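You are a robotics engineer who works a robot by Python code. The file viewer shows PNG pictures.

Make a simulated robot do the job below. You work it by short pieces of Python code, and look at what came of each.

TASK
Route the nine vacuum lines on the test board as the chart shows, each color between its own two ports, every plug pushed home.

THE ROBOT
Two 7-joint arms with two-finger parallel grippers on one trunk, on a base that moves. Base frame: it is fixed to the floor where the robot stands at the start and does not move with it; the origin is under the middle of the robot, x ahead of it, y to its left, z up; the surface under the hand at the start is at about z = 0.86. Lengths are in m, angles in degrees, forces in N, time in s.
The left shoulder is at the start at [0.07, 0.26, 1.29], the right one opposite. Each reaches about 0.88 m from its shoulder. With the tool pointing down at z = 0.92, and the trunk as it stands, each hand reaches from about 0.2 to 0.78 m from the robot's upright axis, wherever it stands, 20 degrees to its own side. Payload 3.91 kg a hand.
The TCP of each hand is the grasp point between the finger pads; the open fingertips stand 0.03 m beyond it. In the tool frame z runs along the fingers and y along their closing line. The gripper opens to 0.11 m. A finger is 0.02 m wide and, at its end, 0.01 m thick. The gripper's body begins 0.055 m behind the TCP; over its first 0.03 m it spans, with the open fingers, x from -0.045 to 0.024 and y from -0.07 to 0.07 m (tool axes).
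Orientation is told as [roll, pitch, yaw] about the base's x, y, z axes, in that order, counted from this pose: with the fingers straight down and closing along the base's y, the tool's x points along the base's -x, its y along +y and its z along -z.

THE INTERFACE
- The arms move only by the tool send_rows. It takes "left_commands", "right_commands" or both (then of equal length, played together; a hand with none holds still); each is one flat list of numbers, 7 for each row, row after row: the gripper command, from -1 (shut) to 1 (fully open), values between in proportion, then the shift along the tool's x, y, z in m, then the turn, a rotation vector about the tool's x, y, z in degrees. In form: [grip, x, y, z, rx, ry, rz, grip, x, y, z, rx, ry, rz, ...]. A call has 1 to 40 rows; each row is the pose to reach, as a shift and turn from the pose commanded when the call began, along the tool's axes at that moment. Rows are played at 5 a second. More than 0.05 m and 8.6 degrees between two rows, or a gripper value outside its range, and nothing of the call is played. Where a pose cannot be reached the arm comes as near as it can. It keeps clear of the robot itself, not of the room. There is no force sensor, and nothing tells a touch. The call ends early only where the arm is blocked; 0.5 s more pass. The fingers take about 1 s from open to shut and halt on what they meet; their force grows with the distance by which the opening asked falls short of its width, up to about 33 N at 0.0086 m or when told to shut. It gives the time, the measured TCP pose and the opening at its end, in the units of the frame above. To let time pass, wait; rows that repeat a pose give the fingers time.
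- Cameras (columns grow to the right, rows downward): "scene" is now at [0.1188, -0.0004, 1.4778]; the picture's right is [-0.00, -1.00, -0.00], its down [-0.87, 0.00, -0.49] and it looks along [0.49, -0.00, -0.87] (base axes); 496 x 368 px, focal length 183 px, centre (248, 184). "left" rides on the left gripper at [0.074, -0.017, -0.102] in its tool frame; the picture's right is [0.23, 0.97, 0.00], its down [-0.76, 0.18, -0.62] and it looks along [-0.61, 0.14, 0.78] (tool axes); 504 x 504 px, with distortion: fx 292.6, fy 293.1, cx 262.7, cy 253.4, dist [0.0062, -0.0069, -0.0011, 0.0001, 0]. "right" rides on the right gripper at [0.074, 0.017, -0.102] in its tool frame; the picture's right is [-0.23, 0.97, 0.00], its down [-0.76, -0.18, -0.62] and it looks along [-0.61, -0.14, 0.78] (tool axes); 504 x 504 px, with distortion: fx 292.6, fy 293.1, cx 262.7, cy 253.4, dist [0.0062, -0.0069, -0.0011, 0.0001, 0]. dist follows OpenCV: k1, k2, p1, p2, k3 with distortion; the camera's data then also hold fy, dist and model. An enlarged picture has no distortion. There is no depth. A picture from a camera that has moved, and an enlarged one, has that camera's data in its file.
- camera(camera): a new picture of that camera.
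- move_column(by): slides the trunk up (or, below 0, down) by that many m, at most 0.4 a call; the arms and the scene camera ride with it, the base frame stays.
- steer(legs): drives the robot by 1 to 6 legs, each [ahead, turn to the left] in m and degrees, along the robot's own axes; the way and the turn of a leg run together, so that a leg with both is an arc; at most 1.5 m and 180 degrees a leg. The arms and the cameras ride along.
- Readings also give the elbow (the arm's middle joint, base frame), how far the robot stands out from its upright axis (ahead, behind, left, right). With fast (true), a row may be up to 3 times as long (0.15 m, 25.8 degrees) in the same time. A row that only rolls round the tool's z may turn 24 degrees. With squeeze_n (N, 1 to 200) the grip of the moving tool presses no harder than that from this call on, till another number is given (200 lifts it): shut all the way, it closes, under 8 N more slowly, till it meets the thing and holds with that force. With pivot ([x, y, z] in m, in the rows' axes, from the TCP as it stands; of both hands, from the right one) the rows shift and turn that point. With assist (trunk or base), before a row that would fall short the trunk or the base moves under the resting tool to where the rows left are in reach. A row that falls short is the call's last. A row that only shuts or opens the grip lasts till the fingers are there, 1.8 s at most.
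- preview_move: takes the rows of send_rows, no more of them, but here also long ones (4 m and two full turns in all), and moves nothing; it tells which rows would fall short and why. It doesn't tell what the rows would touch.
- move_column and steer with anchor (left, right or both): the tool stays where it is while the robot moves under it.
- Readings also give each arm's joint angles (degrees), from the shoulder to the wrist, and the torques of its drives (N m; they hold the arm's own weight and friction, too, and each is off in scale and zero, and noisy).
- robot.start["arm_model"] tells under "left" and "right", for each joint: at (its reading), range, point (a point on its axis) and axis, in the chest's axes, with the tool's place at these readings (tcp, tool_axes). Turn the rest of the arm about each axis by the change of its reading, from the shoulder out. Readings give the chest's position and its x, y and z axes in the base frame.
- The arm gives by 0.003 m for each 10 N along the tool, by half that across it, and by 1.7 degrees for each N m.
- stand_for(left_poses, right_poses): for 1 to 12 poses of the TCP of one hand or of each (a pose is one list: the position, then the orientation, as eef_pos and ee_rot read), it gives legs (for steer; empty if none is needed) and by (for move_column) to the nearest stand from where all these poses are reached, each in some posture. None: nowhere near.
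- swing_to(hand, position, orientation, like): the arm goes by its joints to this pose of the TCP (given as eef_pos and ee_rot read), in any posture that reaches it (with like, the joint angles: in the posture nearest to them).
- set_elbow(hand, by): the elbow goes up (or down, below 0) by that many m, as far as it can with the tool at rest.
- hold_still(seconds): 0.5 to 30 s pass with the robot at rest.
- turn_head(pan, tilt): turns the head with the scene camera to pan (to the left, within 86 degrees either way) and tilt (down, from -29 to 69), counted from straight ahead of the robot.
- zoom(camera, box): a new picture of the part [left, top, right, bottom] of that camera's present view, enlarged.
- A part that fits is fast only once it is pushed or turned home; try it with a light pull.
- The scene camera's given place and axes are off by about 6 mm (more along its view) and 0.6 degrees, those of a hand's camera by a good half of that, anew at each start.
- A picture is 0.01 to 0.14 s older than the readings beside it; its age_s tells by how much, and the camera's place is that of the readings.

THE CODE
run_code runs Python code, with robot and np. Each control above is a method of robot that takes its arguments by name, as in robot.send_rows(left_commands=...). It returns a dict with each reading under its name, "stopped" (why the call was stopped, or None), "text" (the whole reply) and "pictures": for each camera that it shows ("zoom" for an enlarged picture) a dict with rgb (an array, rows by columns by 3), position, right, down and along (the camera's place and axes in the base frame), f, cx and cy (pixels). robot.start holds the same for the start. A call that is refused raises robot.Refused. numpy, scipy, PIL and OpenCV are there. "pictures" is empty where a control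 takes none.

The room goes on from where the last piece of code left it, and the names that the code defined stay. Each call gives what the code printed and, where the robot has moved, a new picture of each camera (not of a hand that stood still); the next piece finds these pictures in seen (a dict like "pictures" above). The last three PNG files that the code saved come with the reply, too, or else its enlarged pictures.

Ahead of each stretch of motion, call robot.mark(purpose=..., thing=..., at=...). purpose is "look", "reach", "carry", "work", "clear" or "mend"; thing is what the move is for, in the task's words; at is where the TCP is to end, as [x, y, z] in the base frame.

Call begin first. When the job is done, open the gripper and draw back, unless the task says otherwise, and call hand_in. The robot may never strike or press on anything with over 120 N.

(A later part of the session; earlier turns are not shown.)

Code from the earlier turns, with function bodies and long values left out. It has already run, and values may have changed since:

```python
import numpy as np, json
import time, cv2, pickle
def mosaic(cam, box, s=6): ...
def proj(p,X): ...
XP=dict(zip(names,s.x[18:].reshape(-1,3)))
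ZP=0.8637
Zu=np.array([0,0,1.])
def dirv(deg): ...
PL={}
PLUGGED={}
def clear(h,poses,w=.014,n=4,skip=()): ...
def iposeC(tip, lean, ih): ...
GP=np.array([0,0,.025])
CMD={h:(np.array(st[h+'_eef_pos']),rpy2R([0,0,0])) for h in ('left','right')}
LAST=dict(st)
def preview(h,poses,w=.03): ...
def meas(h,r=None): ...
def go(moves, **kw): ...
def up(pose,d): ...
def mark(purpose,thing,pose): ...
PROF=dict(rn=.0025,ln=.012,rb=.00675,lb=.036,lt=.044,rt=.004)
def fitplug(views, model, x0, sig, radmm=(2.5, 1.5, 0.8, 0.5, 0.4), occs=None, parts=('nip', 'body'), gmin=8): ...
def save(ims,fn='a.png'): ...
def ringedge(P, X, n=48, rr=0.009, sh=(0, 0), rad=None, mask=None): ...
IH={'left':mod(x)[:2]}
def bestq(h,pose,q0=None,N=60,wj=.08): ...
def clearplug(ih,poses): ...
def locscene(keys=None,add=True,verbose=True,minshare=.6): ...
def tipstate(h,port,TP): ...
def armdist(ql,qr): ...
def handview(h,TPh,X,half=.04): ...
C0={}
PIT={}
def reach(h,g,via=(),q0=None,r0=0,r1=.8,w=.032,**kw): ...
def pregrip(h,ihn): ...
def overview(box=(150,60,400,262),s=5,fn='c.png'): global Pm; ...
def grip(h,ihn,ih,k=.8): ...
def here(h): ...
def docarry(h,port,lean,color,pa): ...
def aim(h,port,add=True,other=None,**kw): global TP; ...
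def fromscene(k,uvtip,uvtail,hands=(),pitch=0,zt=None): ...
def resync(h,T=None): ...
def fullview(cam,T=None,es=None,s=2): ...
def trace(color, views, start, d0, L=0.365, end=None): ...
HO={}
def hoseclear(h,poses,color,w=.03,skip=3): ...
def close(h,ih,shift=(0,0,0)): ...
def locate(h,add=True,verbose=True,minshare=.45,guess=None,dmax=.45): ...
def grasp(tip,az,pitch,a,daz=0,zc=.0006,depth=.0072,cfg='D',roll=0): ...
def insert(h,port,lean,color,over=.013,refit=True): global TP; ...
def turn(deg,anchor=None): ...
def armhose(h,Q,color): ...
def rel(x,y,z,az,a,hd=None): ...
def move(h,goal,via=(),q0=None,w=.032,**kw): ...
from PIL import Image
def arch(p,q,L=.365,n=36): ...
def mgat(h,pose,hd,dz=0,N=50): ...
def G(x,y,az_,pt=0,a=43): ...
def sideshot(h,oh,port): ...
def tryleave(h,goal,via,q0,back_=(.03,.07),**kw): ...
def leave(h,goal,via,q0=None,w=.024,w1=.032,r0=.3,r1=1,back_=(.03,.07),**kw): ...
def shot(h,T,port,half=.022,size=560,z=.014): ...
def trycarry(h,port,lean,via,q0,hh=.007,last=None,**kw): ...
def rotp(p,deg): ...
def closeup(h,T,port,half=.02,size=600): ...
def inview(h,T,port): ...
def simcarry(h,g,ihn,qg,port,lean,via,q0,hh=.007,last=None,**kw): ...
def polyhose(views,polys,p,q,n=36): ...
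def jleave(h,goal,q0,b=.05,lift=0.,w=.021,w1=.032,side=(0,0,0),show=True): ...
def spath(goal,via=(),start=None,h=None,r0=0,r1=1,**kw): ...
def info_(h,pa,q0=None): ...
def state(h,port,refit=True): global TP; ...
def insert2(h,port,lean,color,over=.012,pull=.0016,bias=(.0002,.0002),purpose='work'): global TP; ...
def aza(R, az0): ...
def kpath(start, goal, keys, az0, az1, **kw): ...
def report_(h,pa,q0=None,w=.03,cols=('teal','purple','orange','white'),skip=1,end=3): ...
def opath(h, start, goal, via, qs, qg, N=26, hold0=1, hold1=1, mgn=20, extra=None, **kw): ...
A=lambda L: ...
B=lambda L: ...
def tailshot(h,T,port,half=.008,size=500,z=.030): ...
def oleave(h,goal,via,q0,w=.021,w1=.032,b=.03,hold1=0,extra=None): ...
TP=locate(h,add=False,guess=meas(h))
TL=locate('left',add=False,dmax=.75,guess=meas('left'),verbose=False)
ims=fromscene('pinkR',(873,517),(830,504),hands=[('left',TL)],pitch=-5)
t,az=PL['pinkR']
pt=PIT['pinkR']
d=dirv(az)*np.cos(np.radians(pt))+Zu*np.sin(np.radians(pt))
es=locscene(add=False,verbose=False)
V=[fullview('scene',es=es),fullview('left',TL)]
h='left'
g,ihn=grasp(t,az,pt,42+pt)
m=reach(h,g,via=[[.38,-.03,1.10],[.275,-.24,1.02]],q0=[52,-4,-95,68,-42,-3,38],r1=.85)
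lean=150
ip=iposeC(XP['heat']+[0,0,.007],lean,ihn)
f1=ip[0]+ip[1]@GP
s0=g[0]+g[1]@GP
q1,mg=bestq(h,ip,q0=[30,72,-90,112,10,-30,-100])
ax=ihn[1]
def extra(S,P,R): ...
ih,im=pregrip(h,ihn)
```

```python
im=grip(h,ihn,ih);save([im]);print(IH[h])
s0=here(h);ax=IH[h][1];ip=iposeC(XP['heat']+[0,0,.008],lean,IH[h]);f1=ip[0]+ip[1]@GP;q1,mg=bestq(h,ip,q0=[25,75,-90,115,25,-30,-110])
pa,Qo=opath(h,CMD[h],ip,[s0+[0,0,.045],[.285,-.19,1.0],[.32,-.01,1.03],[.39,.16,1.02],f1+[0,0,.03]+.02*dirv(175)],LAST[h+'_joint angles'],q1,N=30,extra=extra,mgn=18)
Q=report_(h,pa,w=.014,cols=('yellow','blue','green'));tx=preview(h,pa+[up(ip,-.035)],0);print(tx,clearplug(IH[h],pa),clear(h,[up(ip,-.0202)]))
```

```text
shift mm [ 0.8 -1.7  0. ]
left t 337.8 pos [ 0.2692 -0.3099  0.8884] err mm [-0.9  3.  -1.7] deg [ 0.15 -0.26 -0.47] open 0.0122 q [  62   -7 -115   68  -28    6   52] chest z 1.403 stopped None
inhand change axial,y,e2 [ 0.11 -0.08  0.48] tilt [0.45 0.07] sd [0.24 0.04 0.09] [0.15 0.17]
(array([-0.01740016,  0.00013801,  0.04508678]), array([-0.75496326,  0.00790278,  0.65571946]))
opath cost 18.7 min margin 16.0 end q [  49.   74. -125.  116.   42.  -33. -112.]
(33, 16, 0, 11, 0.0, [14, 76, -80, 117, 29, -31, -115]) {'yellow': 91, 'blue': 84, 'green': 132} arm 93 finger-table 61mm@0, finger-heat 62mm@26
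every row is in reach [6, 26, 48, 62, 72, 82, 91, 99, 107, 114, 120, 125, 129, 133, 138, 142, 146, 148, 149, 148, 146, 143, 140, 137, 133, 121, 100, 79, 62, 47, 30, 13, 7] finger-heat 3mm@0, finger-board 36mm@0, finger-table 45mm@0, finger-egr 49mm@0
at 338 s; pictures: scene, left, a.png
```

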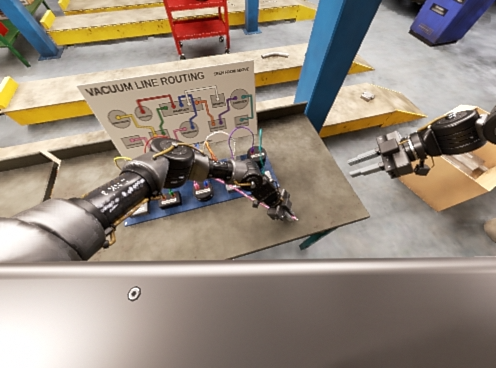

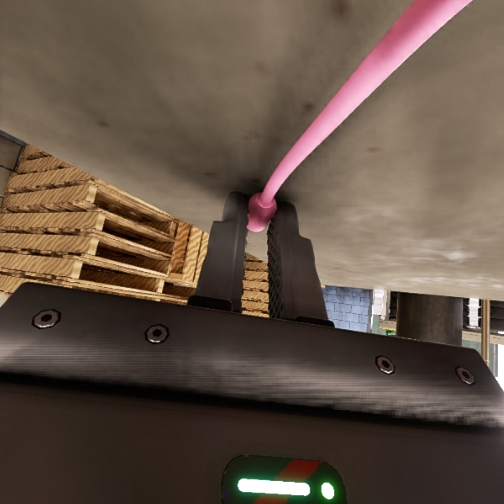

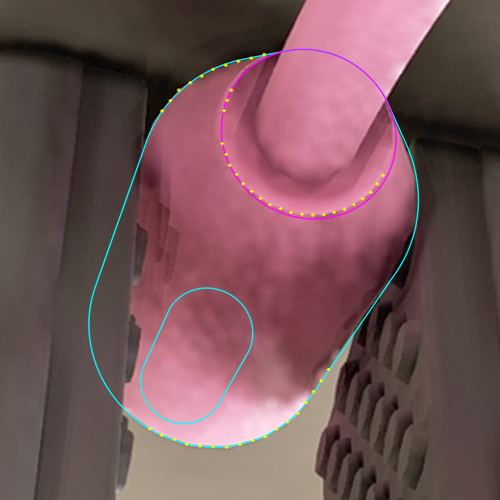

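```python
assert tx.startswith('every')
docarry('left','heat',lean,'pink',pa)
aim('left','heat',other='scene');overview((80,90,390,266),4)
```

```text
left t 344.9 pos [0.5356 0.2399 0.9531] err mm [ 2.8 -1.3  0.2] deg [ 0.3  -0.27 -0.02] open 0.0122 q [  48   74 -122  116   40  -32 -112] chest z 1.4027 stopped None
locate left true-cmd mm [ 0.56 -0.32  0.41] deg [ 0.27 -0.06 -0.19] egr(0.65,0.6) reg(0.64,0.6) m1(0.64,0.7) s1(0.68,0.2) s2(0.51,0.2)
inhand change axial,y,e2 [ 0.03  0.01 -0.06] tilt [0.22 0.26] sd [0.15 0.03 0.06] [0.13 0.13]
tip-port mm [ 0.46 -0.26  8.36] axis tilt deg [-0.27  0.21]
at 345 s; pictures: scene, left, a.png, c.png
```

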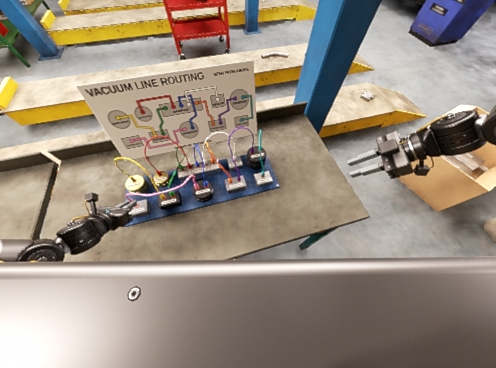

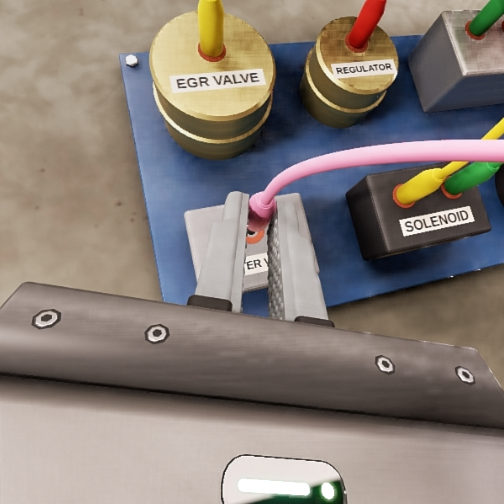

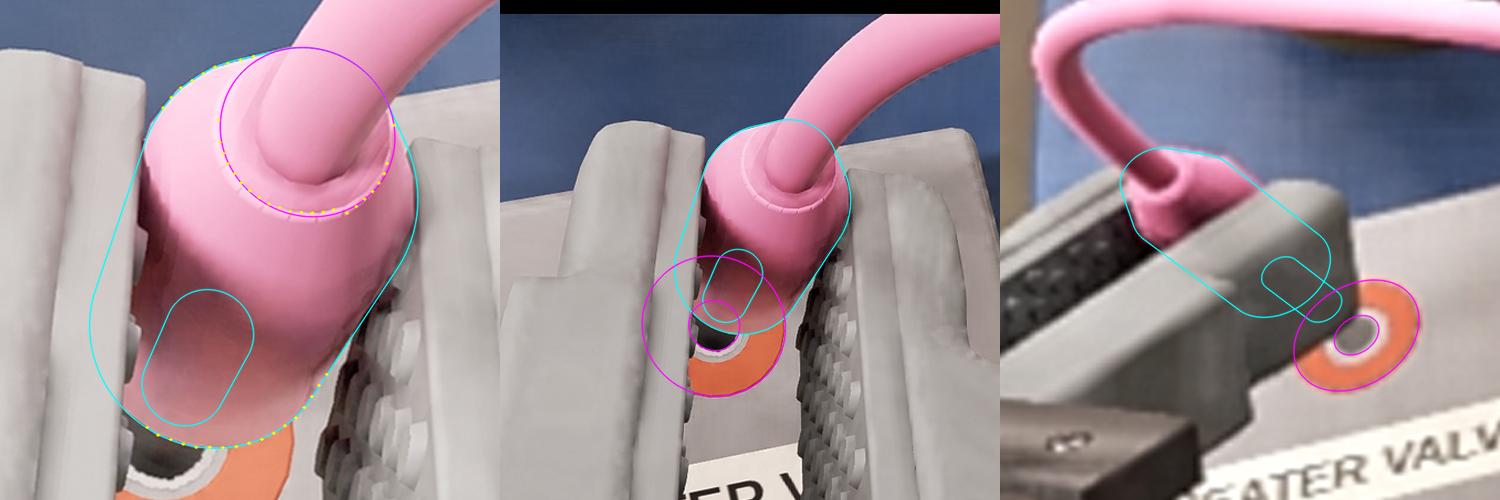

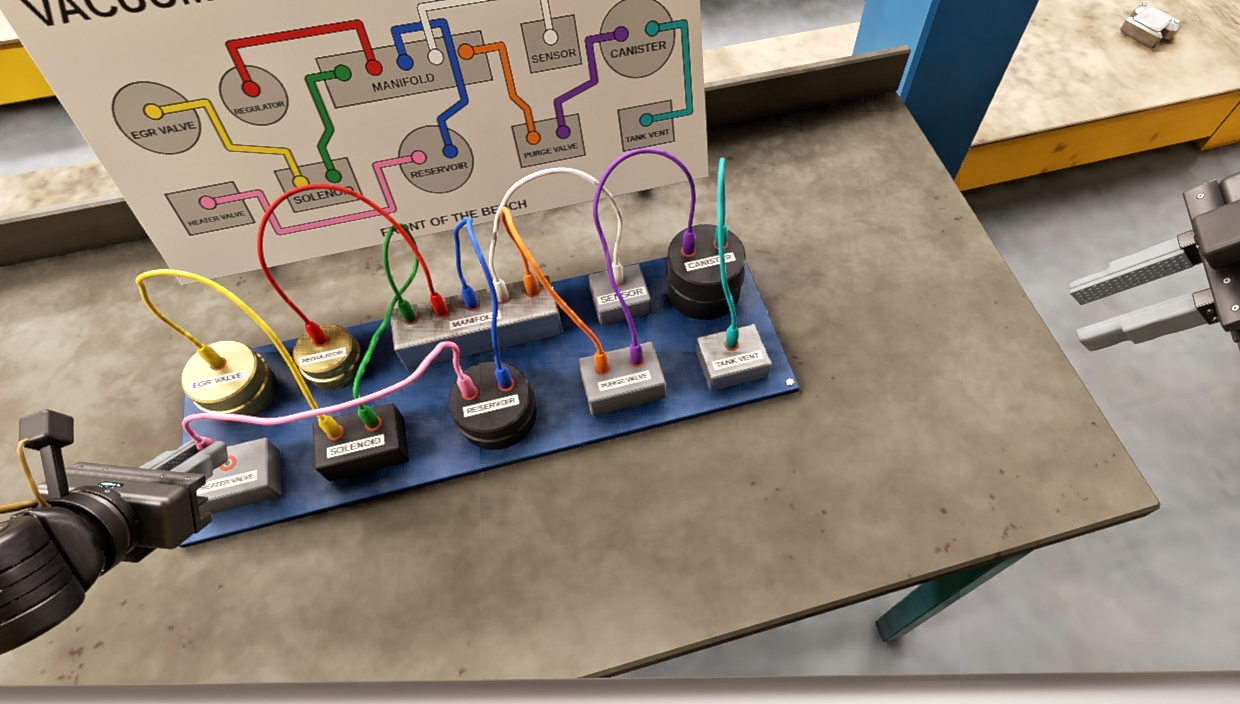

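```python
ok=insert2('left','heat',lean,'pink',over=.013,pull=.0017,bias=(.0001,0));print(ok)
TR=locate('right',add=False,dmax=.85,guess=meas('right'),verbose=False);print(inview('right',TR,'heat'))
save([closeup('right',TR,'heat',size=500)]+[closeup('left',TP,p,size=500) for p in ('s1','reg')])
```

```text
left t 347.0 pos [0.5331 0.2403 0.9333] err mm [ 0.9 -1.3 14.1] deg [-0.53 -1.95  0.14] open 0.0122 q [  44   71 -122  111   46  -30 -112] chest z 1.4045 stopped None
locate left true-cmd mm [-0.57 -0.1  13.18] deg [0.1  0.08 0.05] egr(0.68,0.3) reg(0.65,0.2) m1(0.68,0.3) s1(0.68,0.3) s2(0.43,0.1)
inhand change axial,y,e2 [ 0.02 -0.    0.  ] tilt [-0.    0.24] sd [0.15 0.03 0.06] [0.12 0.14]
tip-port mm [  0.28  -0.1  -11.67] axis tilt deg [ 1.6  -0.57]
force [-0.5  2.4 33.1]
left t 348.0 pos [0.5345 0.2408 0.9333] err mm [ 2.3 -0.8 -1.2] deg [ 0.46 -0.09 -0.23] open 0.0122 q [  45   72 -122  112   42  -31 -112] chest z 1.4031 stopped None
locate left true-cmd mm [ 0.58 -0.48 -1.07] deg [-0.03 -0.   -0.04] egr(0.68,0.3) reg(0.68,0.3) s1(0.68,0.1) s2(0.42,0.1)
inhand change axial,y,e2 [ 0.02  0.02 -0.01] tilt [-0.06  0.06] sd [0.15 0.03 0.06] [0.12 0.13]
tip-port mm [ 1.000e-02  2.000e-02 -1.152e+01] axis tilt deg [-0.2   0.37]
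force [-0.1 -2.2 -8.8]
bottom -11.67 after pull -11.52
True
(np.True_, array([328., 207.]), np.float64(0.93))
at 348 s; pictures: scene, left, a.png
```

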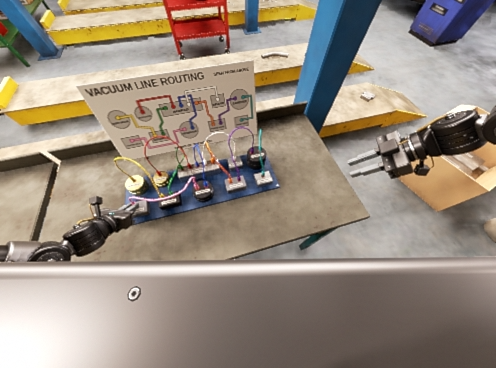

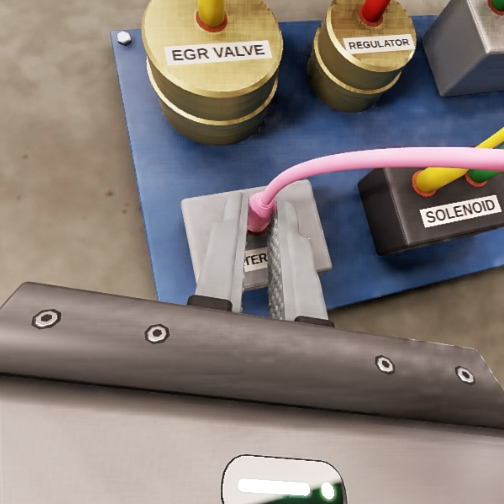

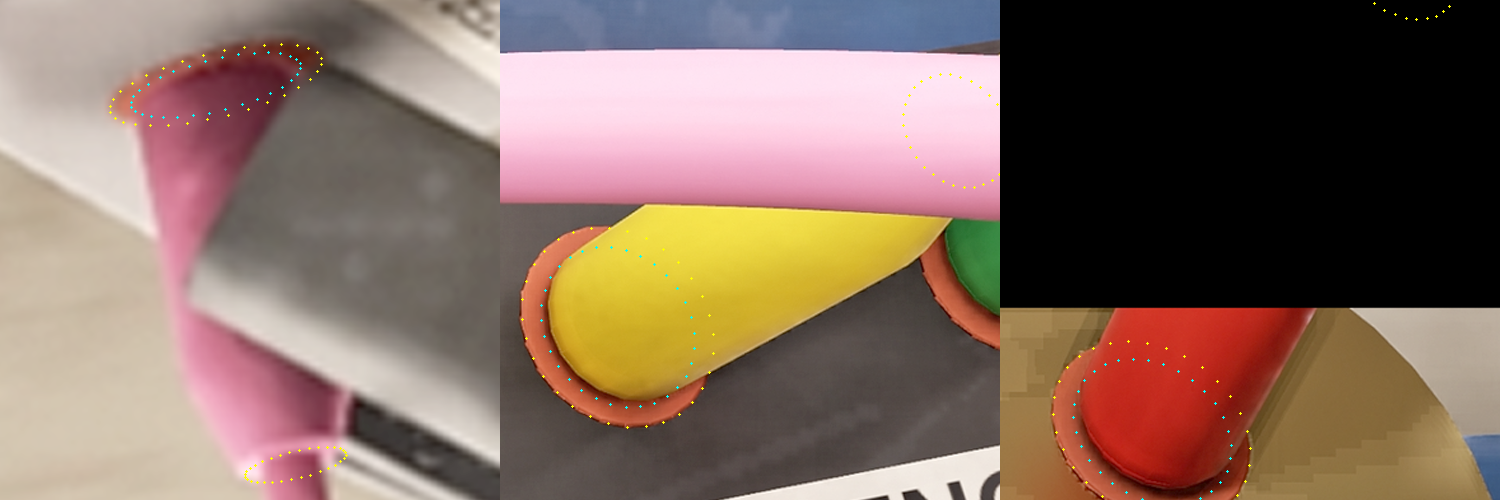

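```python
n0=up(C0[h],-.0125);zz=n0[1][:,2];f0=n0[0]+n0[1]@GP
goal=(n0[0]-.15*zz+[.0,.03,.02],n0[1])
pp=spath(goal,[f0-.04*zz,f0-.09*zz],start=n0,vmax=.035)
P_=[n0,n0]+pp;W=[0,.026]+list(np.interp(np.arange(len(pp)),[1,len(pp)-1],[.026,.07]))
tx=preview(h,P_);print(tx,info_(h,P_)[1],clear(h,pp[1:],.04),goal[0].round(3))
assert tx.startswith('every')
mark('clear','pink line plug in heater valve',goal);go({h:(P_,W)})
overview((80,90,390,266),4)
```

```text
every row is in reach (11, 9, 10, 5, 0.0, [10, 96, -104, 135, 56, -18, -127]) finger-plug_heat 15mm@0, finger-heat 16mm@0, finger-board 49mm@0, finger-table 58mm@0 [0.434 0.329 1.05 ]
left t 350.8 pos [0.4363 0.3285 1.05  ] err mm [ 2.6 -0.1 -0.1] deg [ 0.35 -0.14 -0.3 ] open 0.0701 q [  36   97 -124  135   50  -18 -127] chest z 1.4026 stopped None
at 351 s; pictures: scene, left, c.png
```

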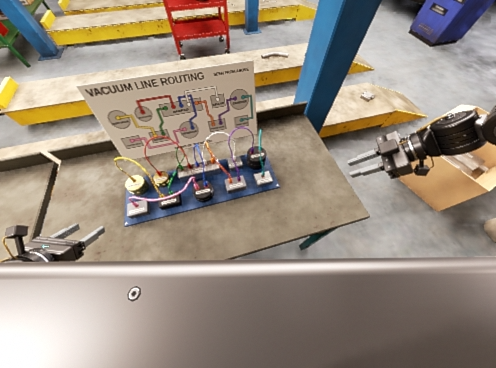

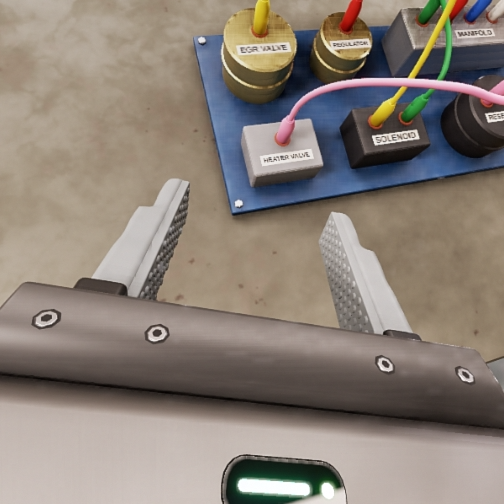

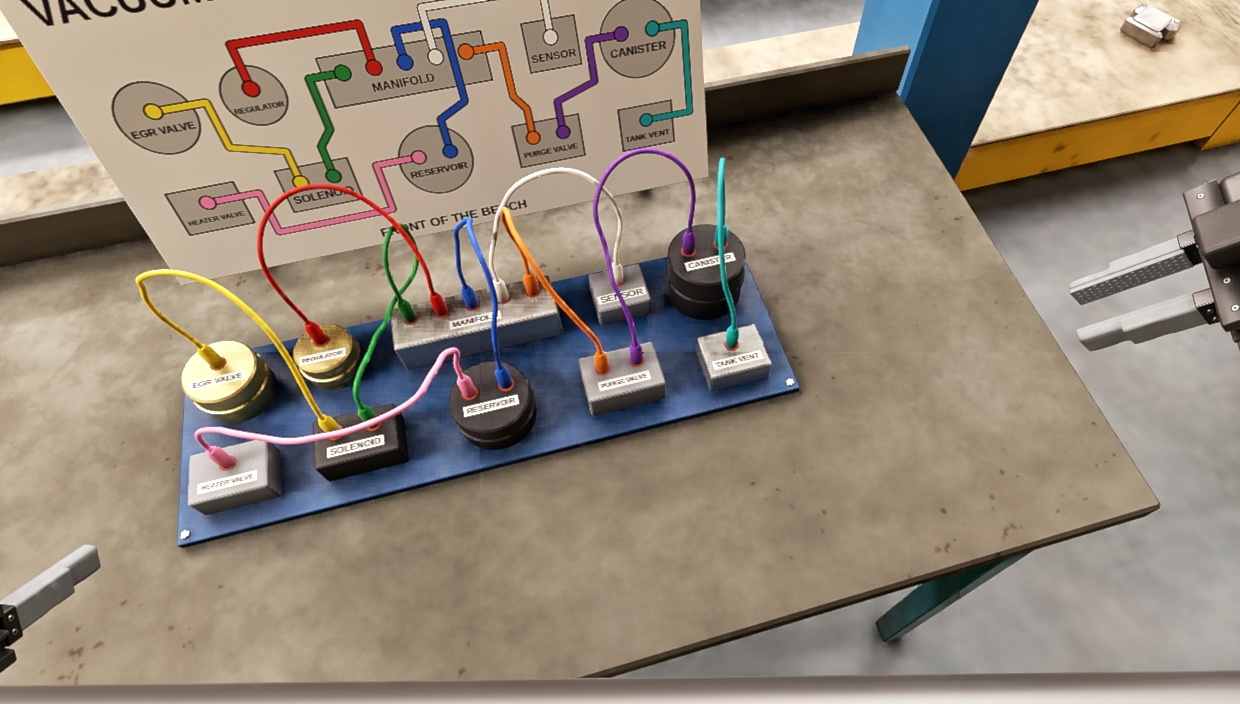

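```python
TL=locate('left',add=False,dmax=.75,guess=meas('left'),verbose=False);TR=locate('right',add=False,dmax=.9,guess=meas('right'),verbose=False)
def lab(im,s):
    im=im.copy();cv2.putText(im,s,(4,im.shape[0]-8),cv2.FONT_HERSHEY_SIMPLEX,.6,(0,0,0),3);cv2.putText(im,s,(4,im.shape[0]-8),cv2.FONT_HERSHEY_SIMPLEX,.6,(255,255,255),1);return im
def grid(items,fn,size=300,n=5):
    ims=[lab(closeup(hh_,T,p,size=size),p+' '+hh_[0]) for hh_,T,p in items];ims+=[np.zeros_like(ims[0])]*(-len(ims)%n)
    Image.fromarray(np.concatenate([np.concatenate(ims[i:i+n],1) for i in range(0,len(ims),n)],0)).save(fn)
grid([('right',TR,p) for p in ('tank','c2','c1','sen','p2','p1','m5','m4','m3','m2','m1','r2','r1','s2','s1')],'a.png')
grid([('left',TL,p) for p in ('heat','s1','s2','egr','reg','m1','m2','m3','r1')]+[('right',TR,'heat')],'b.png')
Pc_=mosaic('scene',[70,60,290,230],s=5);Image.fromarray(Pc_['rgb']).save('d.png');print(len(PLUGGED),PLUGGED)
```

```text
18 {'m2': 'red', 'reg': 'red', 's2': 'green', 'm1': 'green', 's1': 'yellow', 'egr': 'yellow', 'tank': 'teal', 'c2': 'teal', 'm4': 'white', 'sen': 'white', 'p2': 'purple', 'c1': 'purple', 'm5': 'orange', 'p1': 'orange', 'm3': 'blue', 'r2': 'blue', 'r1': 'pink', 'heat': 'pink'}
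at 351 s; pictures: a.png, b.png, d.png
```

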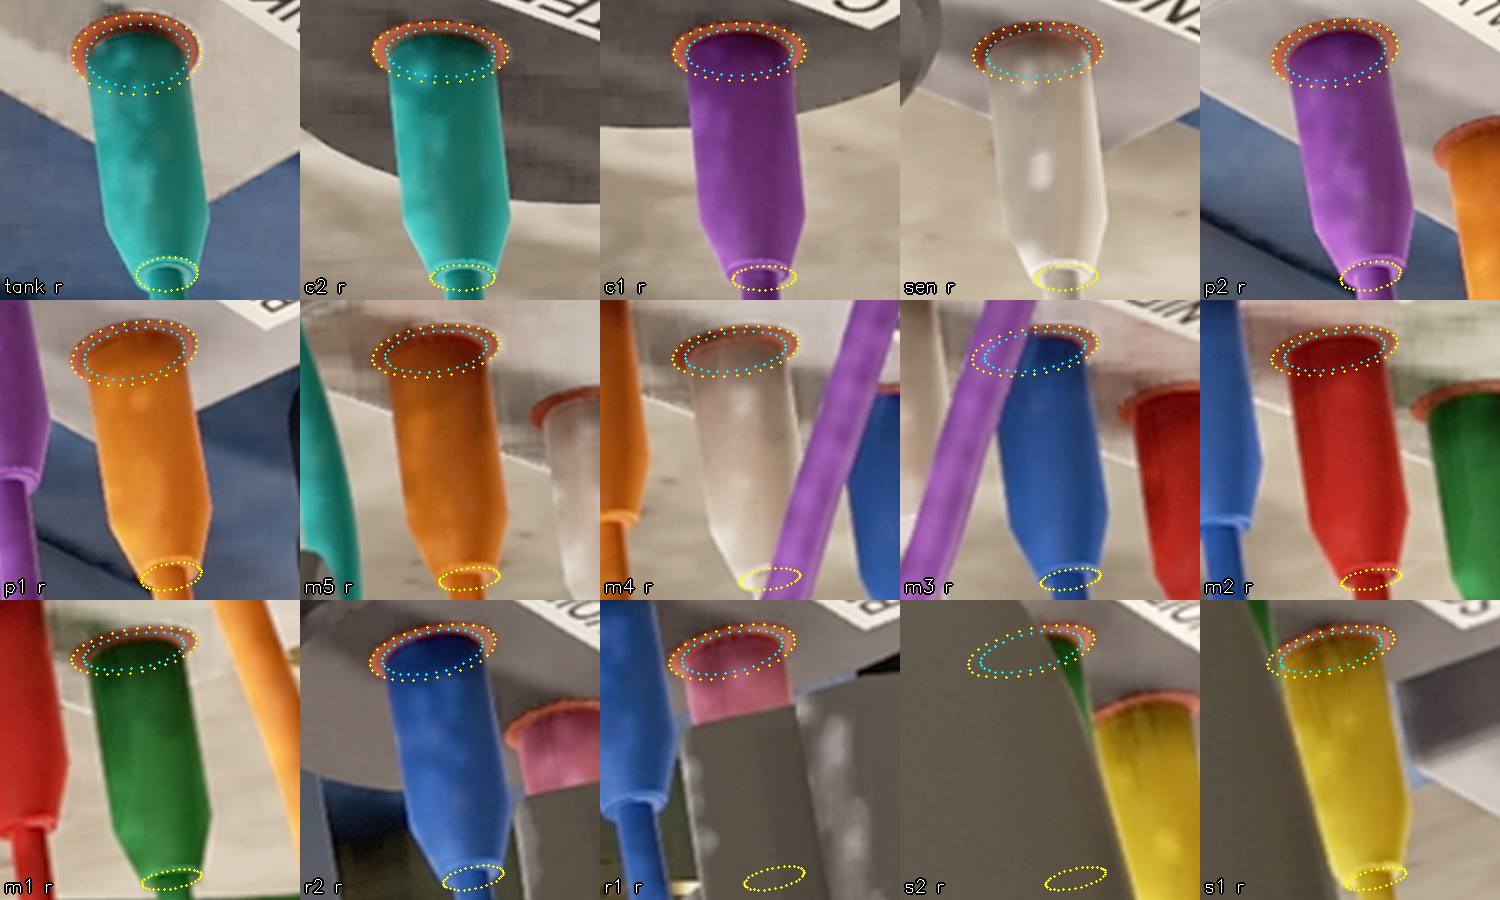

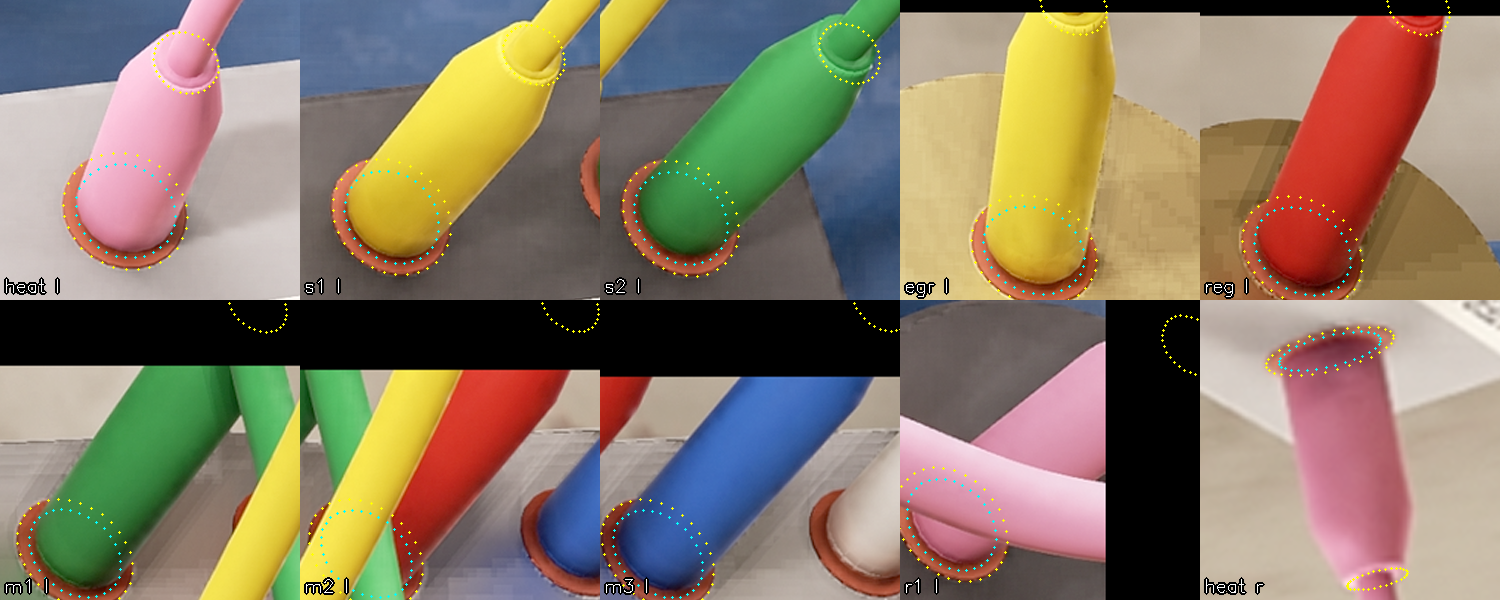

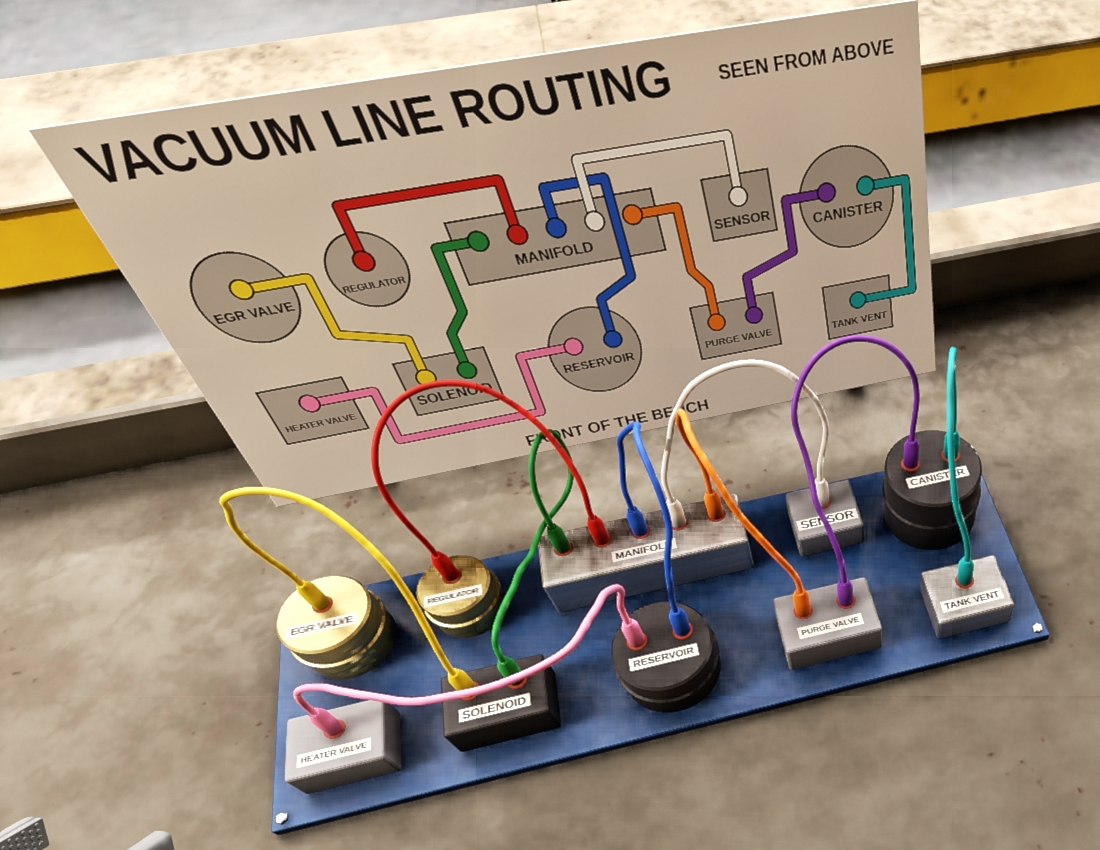

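```python
def gap(hh_,T,port,show=None):
    # plug depth relative to its own ring in the same picture
    v=handview(hh_,T,XP[port]+[0,0,.014],.025);uv,sc,sh=ringedge(v,XP[port],n=72,rad=2.5)
    v=dict(v);du=uv-proj(v,XP[port]);v['cx']+=du[0];v['cy']+=du[1]
    mod=lambda x:(XP[port]+x[:3],np.array([x[3],x[4],-1])/np.linalg.norm([x[3],x[4],1]),PROF)
    x,sd,M=fitplug([v],mod,[0,0,-.0121,0,0],[.0001,.0001,.002,.01,.01],parts=('body',),radmm=(1.5,1,.6,.4,.4))
    return round(-x[2]*1000,2),round(sd[2]*1000,2),round(sh,2)
for p in ('tank','c2','c1','sen','p2','p1','m5','m2','m1','r2'): print(p,gap('right',TR,p))
for p in ('heat','s1','s2'): print(p,gap('left',TL,p))
save([closeup('right',TR,p,size=520) for p in ('tank','p2','c2')])
```

```text
tank (np.float64(10.95), np.float64(0.16), np.float64(0.67))
c2 (np.float64(11.66), np.float64(0.14), np.float64(0.68))
c1 (np.float64(11.85), np.float64(0.16), np.float64(0.67))
sen (np.float64(11.74), np.float64(0.17), np.float64(0.69))
p2 (np.float64(11.74), np.float64(0.15), np.float64(0.65))
p1 (np.float64(12.22), np.float64(0.21), np.float64(0.72))
m5 (np.float64(12.49), np.float64(0.21), np.float64(0.71))
m2 (np.float64(12.96), np.float64(0.24), np.float64(0.72))
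m1 (np.float64(12.1), np.float64(0.25), np.float64(0.71))
r2 (np.float64(11.71), np.float64(0.14), np.float64(0.67))
heat (np.float64(11.43), np.float64(0.27), np.float64(0.67))
s1 (np.float64(11.03), np.float64(0.17), np.float64(0.68))
s2 (np.float64(11.19), np.float64(0.16), np.float64(0.68))
at 351 s; pictures: a.png
```

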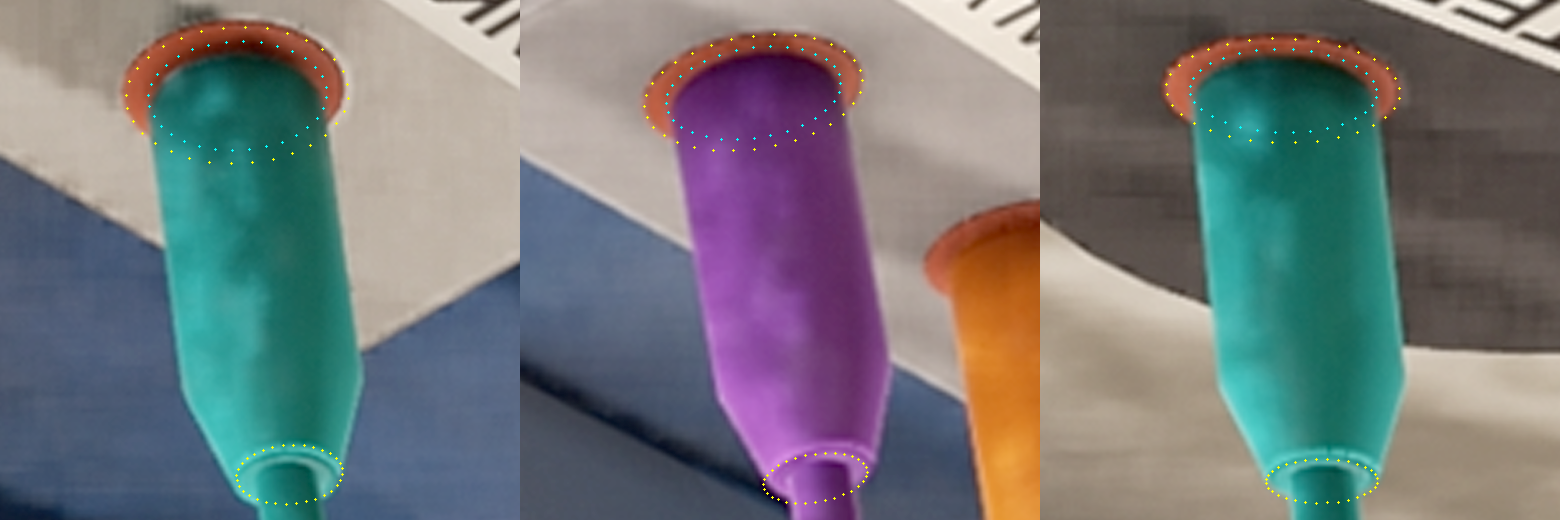

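```python
h='right';ihp=grasp(np.array([.4,0,ZP]),90,0,43)[1]
for ln in (185,200,215,230):
    gp=iposeC(XP['tank']+[0,0,-.011],ln,ihp);q,mg=bestq(h,gp,q0=[50,60,-90,110,0,-50,-80])
    print(ln,q.round(),round(mg),clear(h,[gp],.028,n=3),{c:hoseclear(h,[gp,up(gp,.015)],c,.028) for c in ('teal',)},min(hoseclear(h,[gp],'purple',.028).values()))
ln=215;gp=iposeC(XP['tank']+[0,0,-.011],ln,ihp);qg,mg=bestq(h,gp,q0=[50,60,-90,110,0,-50,-80]);f1=gp[0]+gp[1]@GP;z1=gp[1][:,2]
pa,Qo=opath(h,CMD[h],gp,[f1-.11*z1+[0,-.02,0],f1-.05*z1],LAST[h+'_joint angles'],qg,hold0=0,hold1=1,vmax=.035)
Q=report_(h,pa,w=.03,cols=('teal','purple'));print(preview(h,pa+[up(gp,.015),up(gp,-.015)]),clear(h,pa,.03))
for p in pa[-7:]: print((p[0]+p[1]@GP).round(3),aza(p[1],215).round(),clear(h,[p],.03,n=2))
```

```text
185 [  48.   32.  -94.  101.   -2.  -48. -105.] 43 finger-tank 4mm@0, finger-plug_tank 7mm@0, finger-board 36mm@0 {'teal': {'finger': 5, 'body': 49, 'cam': 49, 'wrist': 85}} 93
200 [  50.   35.  -92.   98.  -10.  -31. -111.] 46 finger-tank 4mm@0, finger-plug_tank 7mm@0, finger-can 35mm@0 {'teal': {'finger': 6, 'body': 52, 'cam': 51, 'wrist': 90}} 99
215 [  54.   35.  -94.   92.  -16.  -14. -117.] 52 finger-tank 4mm@0, finger-plug_tank 7mm@0, finger-can 30mm@0 {'teal': {'finger': 6, 'body': 53, 'cam': 52, 'wrist': 93}} 102
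230 [  58.   34.  -96.   84.  -23.    3. -126.] 46 finger-tank 4mm@0, finger-plug_tank 7mm@0, finger-can 27mm@0 {'teal': {'finger': 7, 'body': 53, 'cam': 52, 'wrist': 95}} 104
opath cost 7.5 min margin 20.0 end q [  70.   31. -124.   92.    2.  -13. -104.]
(26, 25, 0, 8, 0.0, [52, 35, -91, 92, -18, -14, -119]) {'teal': 7, 'purple': 102} arm 119 finger-plug_tank 31mm@19, finger-tank 37mm@19
every row is in reach finger-tank 4mm@25, finger-plug_tank 7mm@24, finger-can 30mm@25, finger-board 36mm@25
[ 0.415 -0.343  0.972] [198. -42.] finger-tank 67mm@0, finger-plug_tank 67mm@0
[ 0.421 -0.335  0.965] [204. -45.] finger-plug_tank 56mm@0, finger-tank 57mm@0
[ 0.427 -0.327  0.958] [209. -46.] finger-plug_tank 45mm@0, finger-tank 48mm@0
[ 0.436 -0.318  0.948] [214. -47.] finger-plug_tank 31mm@0, finger-tank 37mm@0
[ 0.451 -0.306  0.931] [215. -47.] finger-plug_tank 10mm@0, finger-tank 20mm@0
[ 0.461 -0.299  0.919] [215. -47.] finger-plug_tank 7mm@0, finger-tank 8mm@0
[ 0.465 -0.298  0.916] [215. -47.] finger-tank 4mm@0, finger-plug_tank 8mm@0
at 351 s; pictures: scene
```

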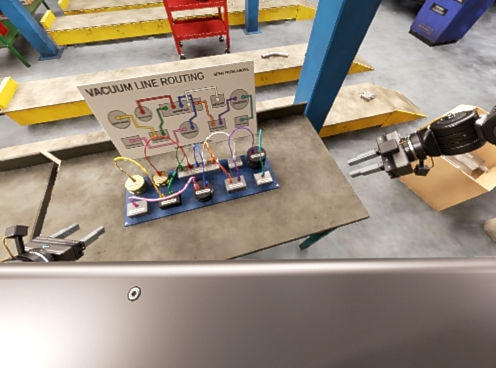

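```python
mark('mend','teal plug 1 mm proud in tank vent: grip it again',gp);go({h:(pa,.031)})
ih,im=pregrip(h,ihp);print(ihp,ih);T2=locate(h,add=False,guess=meas(h));IH[h]=ih;tipstate(h,'tank',T2);save([im])
```

```text
right t 356.4 pos [ 0.451  -0.3071  0.9332] err mm [1.3 0.9 0.6] deg [-0.23  0.09  0.05] open 0.0311 q [  69   31 -121   92    0  -13 -105] chest z 1.403 stopped None
inhand change axial,y,e2 [ 1.82  0.97 -0.34] tilt [-0.19  0.53] sd [0.25 0.04 0.09] [0.09 0.15]
(array([-1.59875040e-02,  2.63046057e-18,  4.58449211e-02]), array([-0.7313537 ,  0.        ,  0.68199836])) (array([-0.01725524,  0.00088318,  0.04715756]), array([-0.73759027, -0.00339227,  0.67524003]))
locate right true-cmd mm [-0.22  1.15  0.18] deg [-0.04  0.03 -0.03] c2(0.57,0.0) p2(0.68,0.4) tank(0.65,0.5)
tip-port mm [  0.27   0.28 -12.74] axis tilt deg [-0.66 -0.41]
at 356 s; pictures: scene, right, a.png
```

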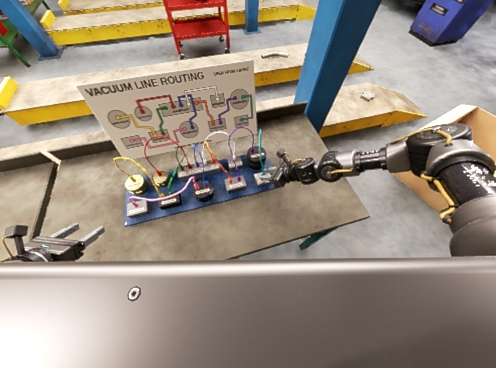

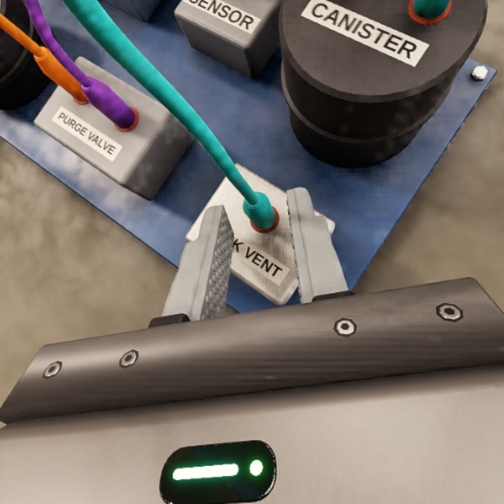

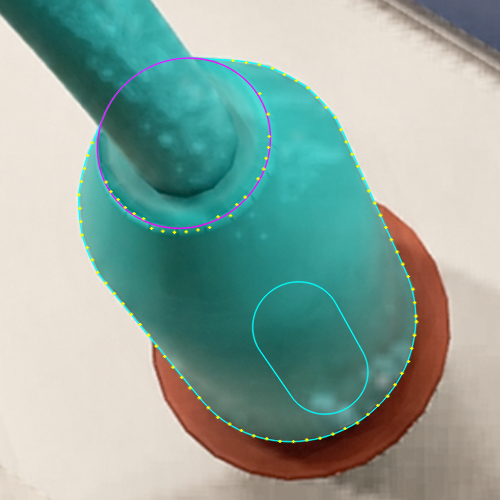

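```python
dy=CMD[h][1]@np.array([0,(ih[0]-.027*ih[1])[1],0])
im=close(h,ih,dy);t_before=state(h,'tank',refit=False);s1=CMD[h]
mark('mend','teal plug in tank vent: lift clear and press again',up(s1,.017))
go({h:([up(s1,d) for d in (.005,.012,.017)],0.)})
aim(h,'tank',other='scene')
```

```text
right t 357.1 pos [ 0.4515 -0.3075  0.9331] err mm [1.2 1.3 0.5] deg [-0.17  0.12  0.13] open 0.0124 q [  69   31 -121   92    0  -13 -105] chest z 1.4031 stopped None
inhand change axial,y,e2 [ 0.04 -0.05  0.11] tilt [ 0.7  -0.18] sd [0.23 0.05 0.08] [0.16 0.17]
locate right true-cmd mm [-0.17  1.36 -0.02] deg [0.01 0.03 0.02] c2(0.56,0.1) p2(0.68,0.1)
tip-port mm [  0.45   0.3  -12.96] axis tilt deg [-0.04 -0.93]
force [ 12.2  10.5 -13.6]
right t 358.2 pos [ 0.4513 -0.3085  0.9483] err mm [ 1.   0.3 -1.3] deg [-0.28  0.05 -0.12] open 0.0124 q [  71   32 -121   95   -2  -14 -104] chest z 1.4017 stopped None
locate right true-cmd mm [-0.09 -0.06 -1.05] deg [-0.14  0.05  0.05] sen(0.65,0.4) c1(0.67,0.2) c2(0.65,0.2) p2(0.67,0.2)
inhand change axial,y,e2 [ 0.02  0.01 -0.02] tilt [ 0.03 -0.05] sd [0.14 0.04 0.06] [0.15 0.15]
tip-port mm [ 0.68 -1.13  3.03] axis tilt deg [ 0.12 -0.91]
at 358 s; pictures: scene, right, a.png
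```

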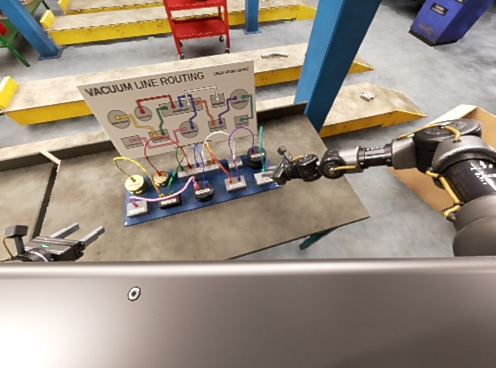

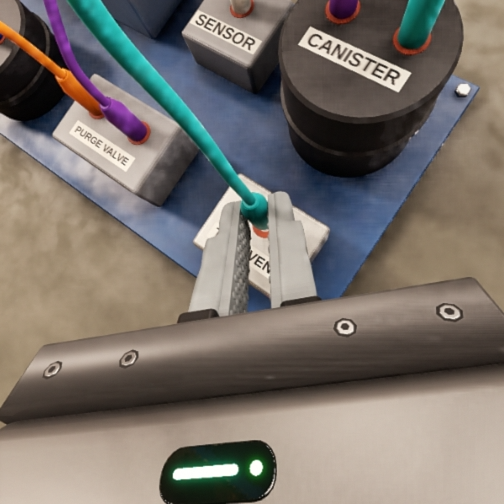

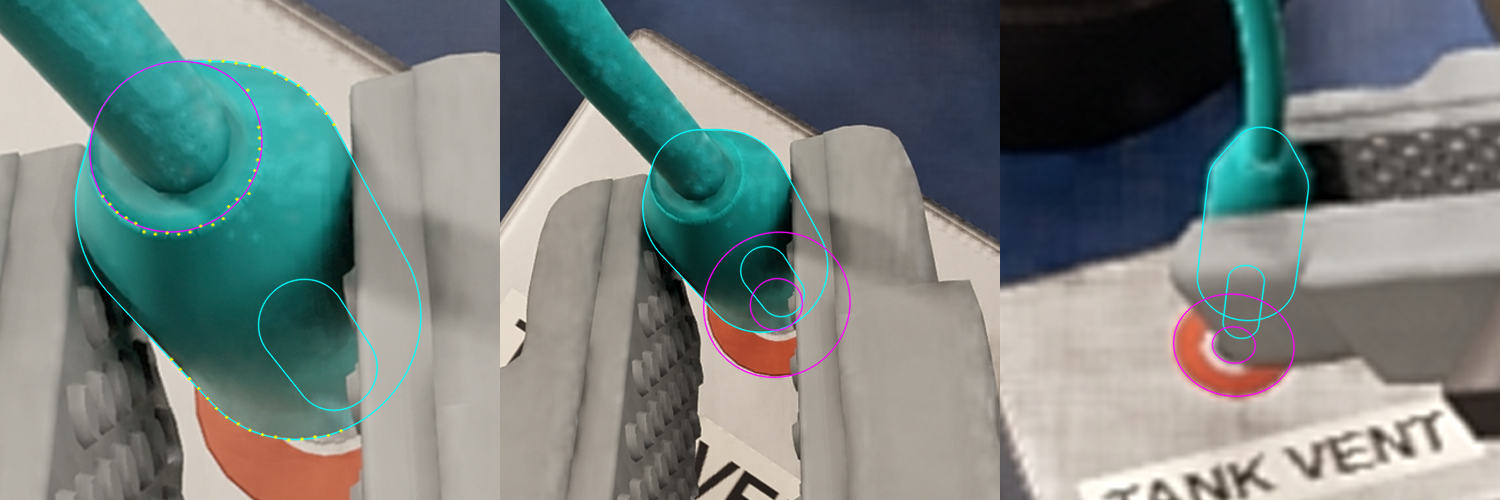

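```python
ok=insert2(h,'tank',215,'teal',over=.0135,pull=.0014,bias=(.0003,.0002),purpose='mend');print(ok,'depth before',(t_before[2]*1000).round(2))
```

```text
right t 359.9 pos [ 0.4497 -0.3078  0.9313] err mm [-0.1  0.2 10.6] deg [ 0.15 -0.97 -0.24] open 0.0124 q [  68   32 -120   92    2  -12 -105] chest z 1.402 stopped None
locate right true-cmd mm [-5.800e-01  1.000e-02  1.063e+01] deg [-0.    0.    0.02] p2(0.68,0.1)
inhand change axial,y,e2 [ 0.02 -0.02  0.  ] tilt [-0.04  0.35] sd [0.14 0.04 0.05] [0.13 0.13]
tip-port mm [  0.5    0.34 -13.64] axis tilt deg [0.7  0.13]
force [ 2.1 -1.4 15.2]
right t 360.6 pos [ 0.4518 -0.307   0.9314] err mm [ 2.   1.  -2.7] deg [-0.41  0.11 -0.29] open 0.0124 q [  68   32 -120   92    0  -13 -104] chest z 1.4036 stopped None
locate right true-cmd mm [ 0.06  0.84 -2.67] deg [0.   0.01 0.06] p2(0.68,0.2)
inhand change axial,y,e2 [0.02 0.   0.  ] tilt [-0.03 -0.02] sd [0.14 0.04 0.06] [0.14 0.14]
tip-port mm [  0.3    0.76 -13.98] axis tilt deg [-0.39 -0.39]
force [ 3.3 -0.2 -4.2]
bottom -13.64 after pull -13.98
True depth before -12.96
at 361 s; pictures: scene, right, 3528_zoom.png, 3529_zoom.png, 3530_zoom.png
```

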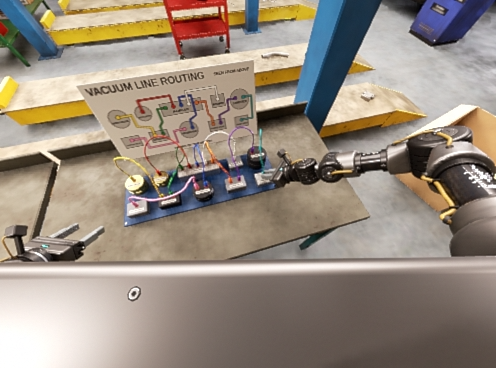

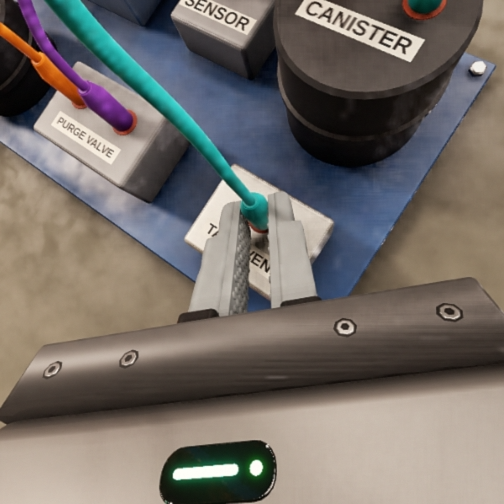

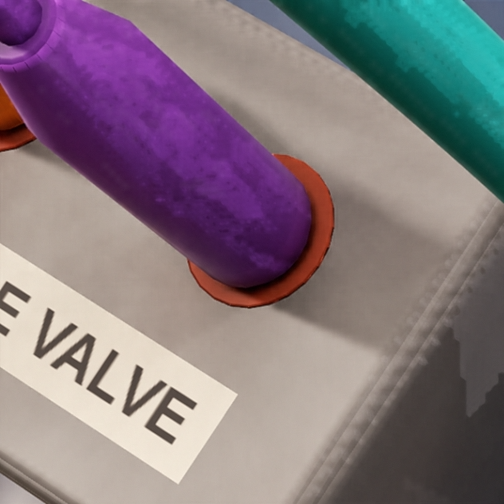

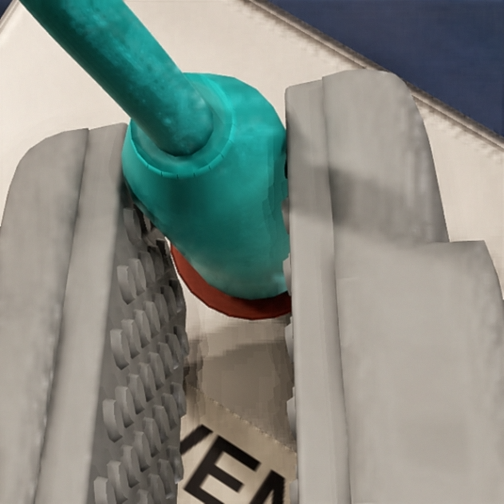

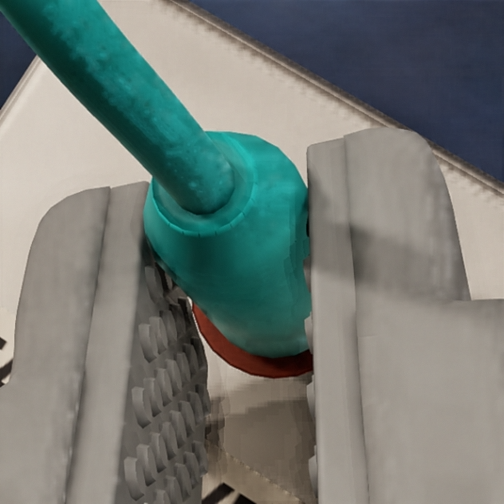

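```python
h='right'; n0=up(C0[h],-.0125); zz=n0[1][:,2]; f0=n0[0]+n0[1]@GP
goal=(n0[0]-.16*zz+np.array([0,-.02,.02]),n0[1])
print('meas',meas(h)[0],'n0',n0[0],'goal',goal[0])
pp=spath(goal,[f0-.04*zz,f0-.09*zz],start=n0,vmax=.035)
P_=[n0,n0]+pp
W=[0,.028]+list(np.interp(np.arange(len(pp)),[1,len(pp)-1],[.028,.07]))
pv=preview(h,P_); print(pv)
print([np.round(p[0],4) for p in P_], np.round(W,3))
assert pv.startswith('every')
assert np.linalg.norm(meas(h)[0]-n0[0])<.006
mark('clear','teal line plug in tank vent',goal)
r=go({h:(P_,W)})
print(meas(h)[0])
```

```text
meas [ 0.4518 -0.307   0.9314] n0 [ 0.44983288 -0.30796374  0.93243173] goal [ 0.35335618 -0.39560198  1.06067687]
every row is in reach
[array([ 0.4498, -0.308 ,  0.9324]), array([ 0.4498, -0.308 ,  0.9324]), array([ 0.4467, -0.3102,  0.936 ]), array([ 0.4374, -0.3167,  0.9464]), array([ 0.422 , -0.3274,  0.9635]), array([ 0.4031, -0.3401,  0.9841]), array([ 0.3866, -0.3544,  1.0056]), array([ 0.3722, -0.3701,  1.0274]), array([ 0.3613, -0.3842,  1.0459]), array([ 0.3552, -0.3928,  1.0571]), array([ 0.3534, -0.3956,  1.0607])] [0.    0.028 0.028 0.028 0.034 0.04  0.046 0.052 0.058 0.064 0.07 ]
right t 363.5 pos [ 0.3537 -0.3946  1.0617] err mm [0.3 1.  1. ] deg [ 0.04  0.04 -0.22] open 0.0703 q [  84   57 -122  118   -9  -11 -105] chest z 1.4033 stopped None
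[ 0.3537 -0.3946  1.0617]
at 363 s; pictures: scene, right
```

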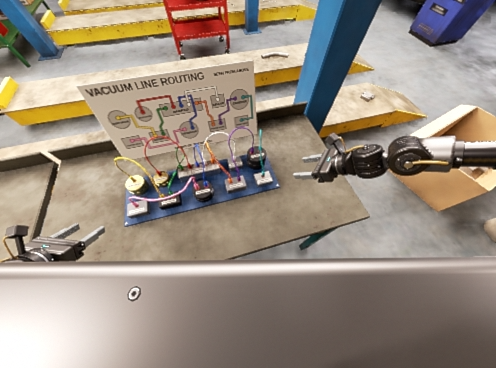

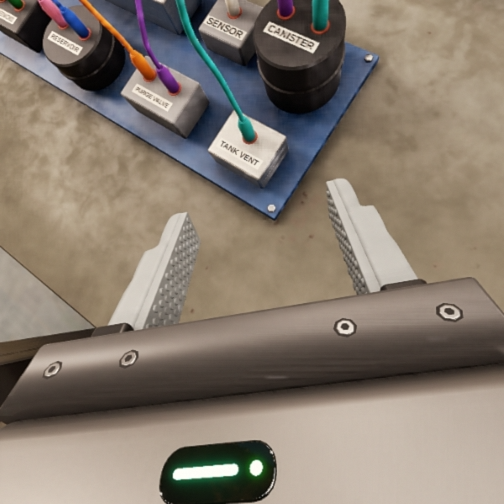

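```python
try:
    TR=locate('right',add=False,dmax=.75,guess=meas('right'))
    save([closeup('right',TR,p,size=500) for p in ('tank','p2','c2')])
    for p in ('tank','p2','p1'):
        try: print(p,gap('right',TR,p))
        except Exception as e: print(p,'err',e)
except Exception as e:
    print('err',e)
overview((80,50,310,240),5)
```

```text
locate right true-cmd mm [-0.14  1.45 -0.07] deg [-0.09  0.08 -0.03] sen(0.69,0.2) c1(0.67,0.1) c2(0.68,0.1) r2(0.68,0.2) p1(0.71,0.3) p2(0.67,0.1) tank(0.67,0.6)
tank (np.float64(11.38), np.float64(0.25), np.float64(0.67))
p2 (np.float64(11.37), np.float64(0.19), np.float64(0.65))
p1 (np.float64(12.21), np.float64(0.27), np.float64(0.71))
at 363 s; pictures: a.png, c.png
```

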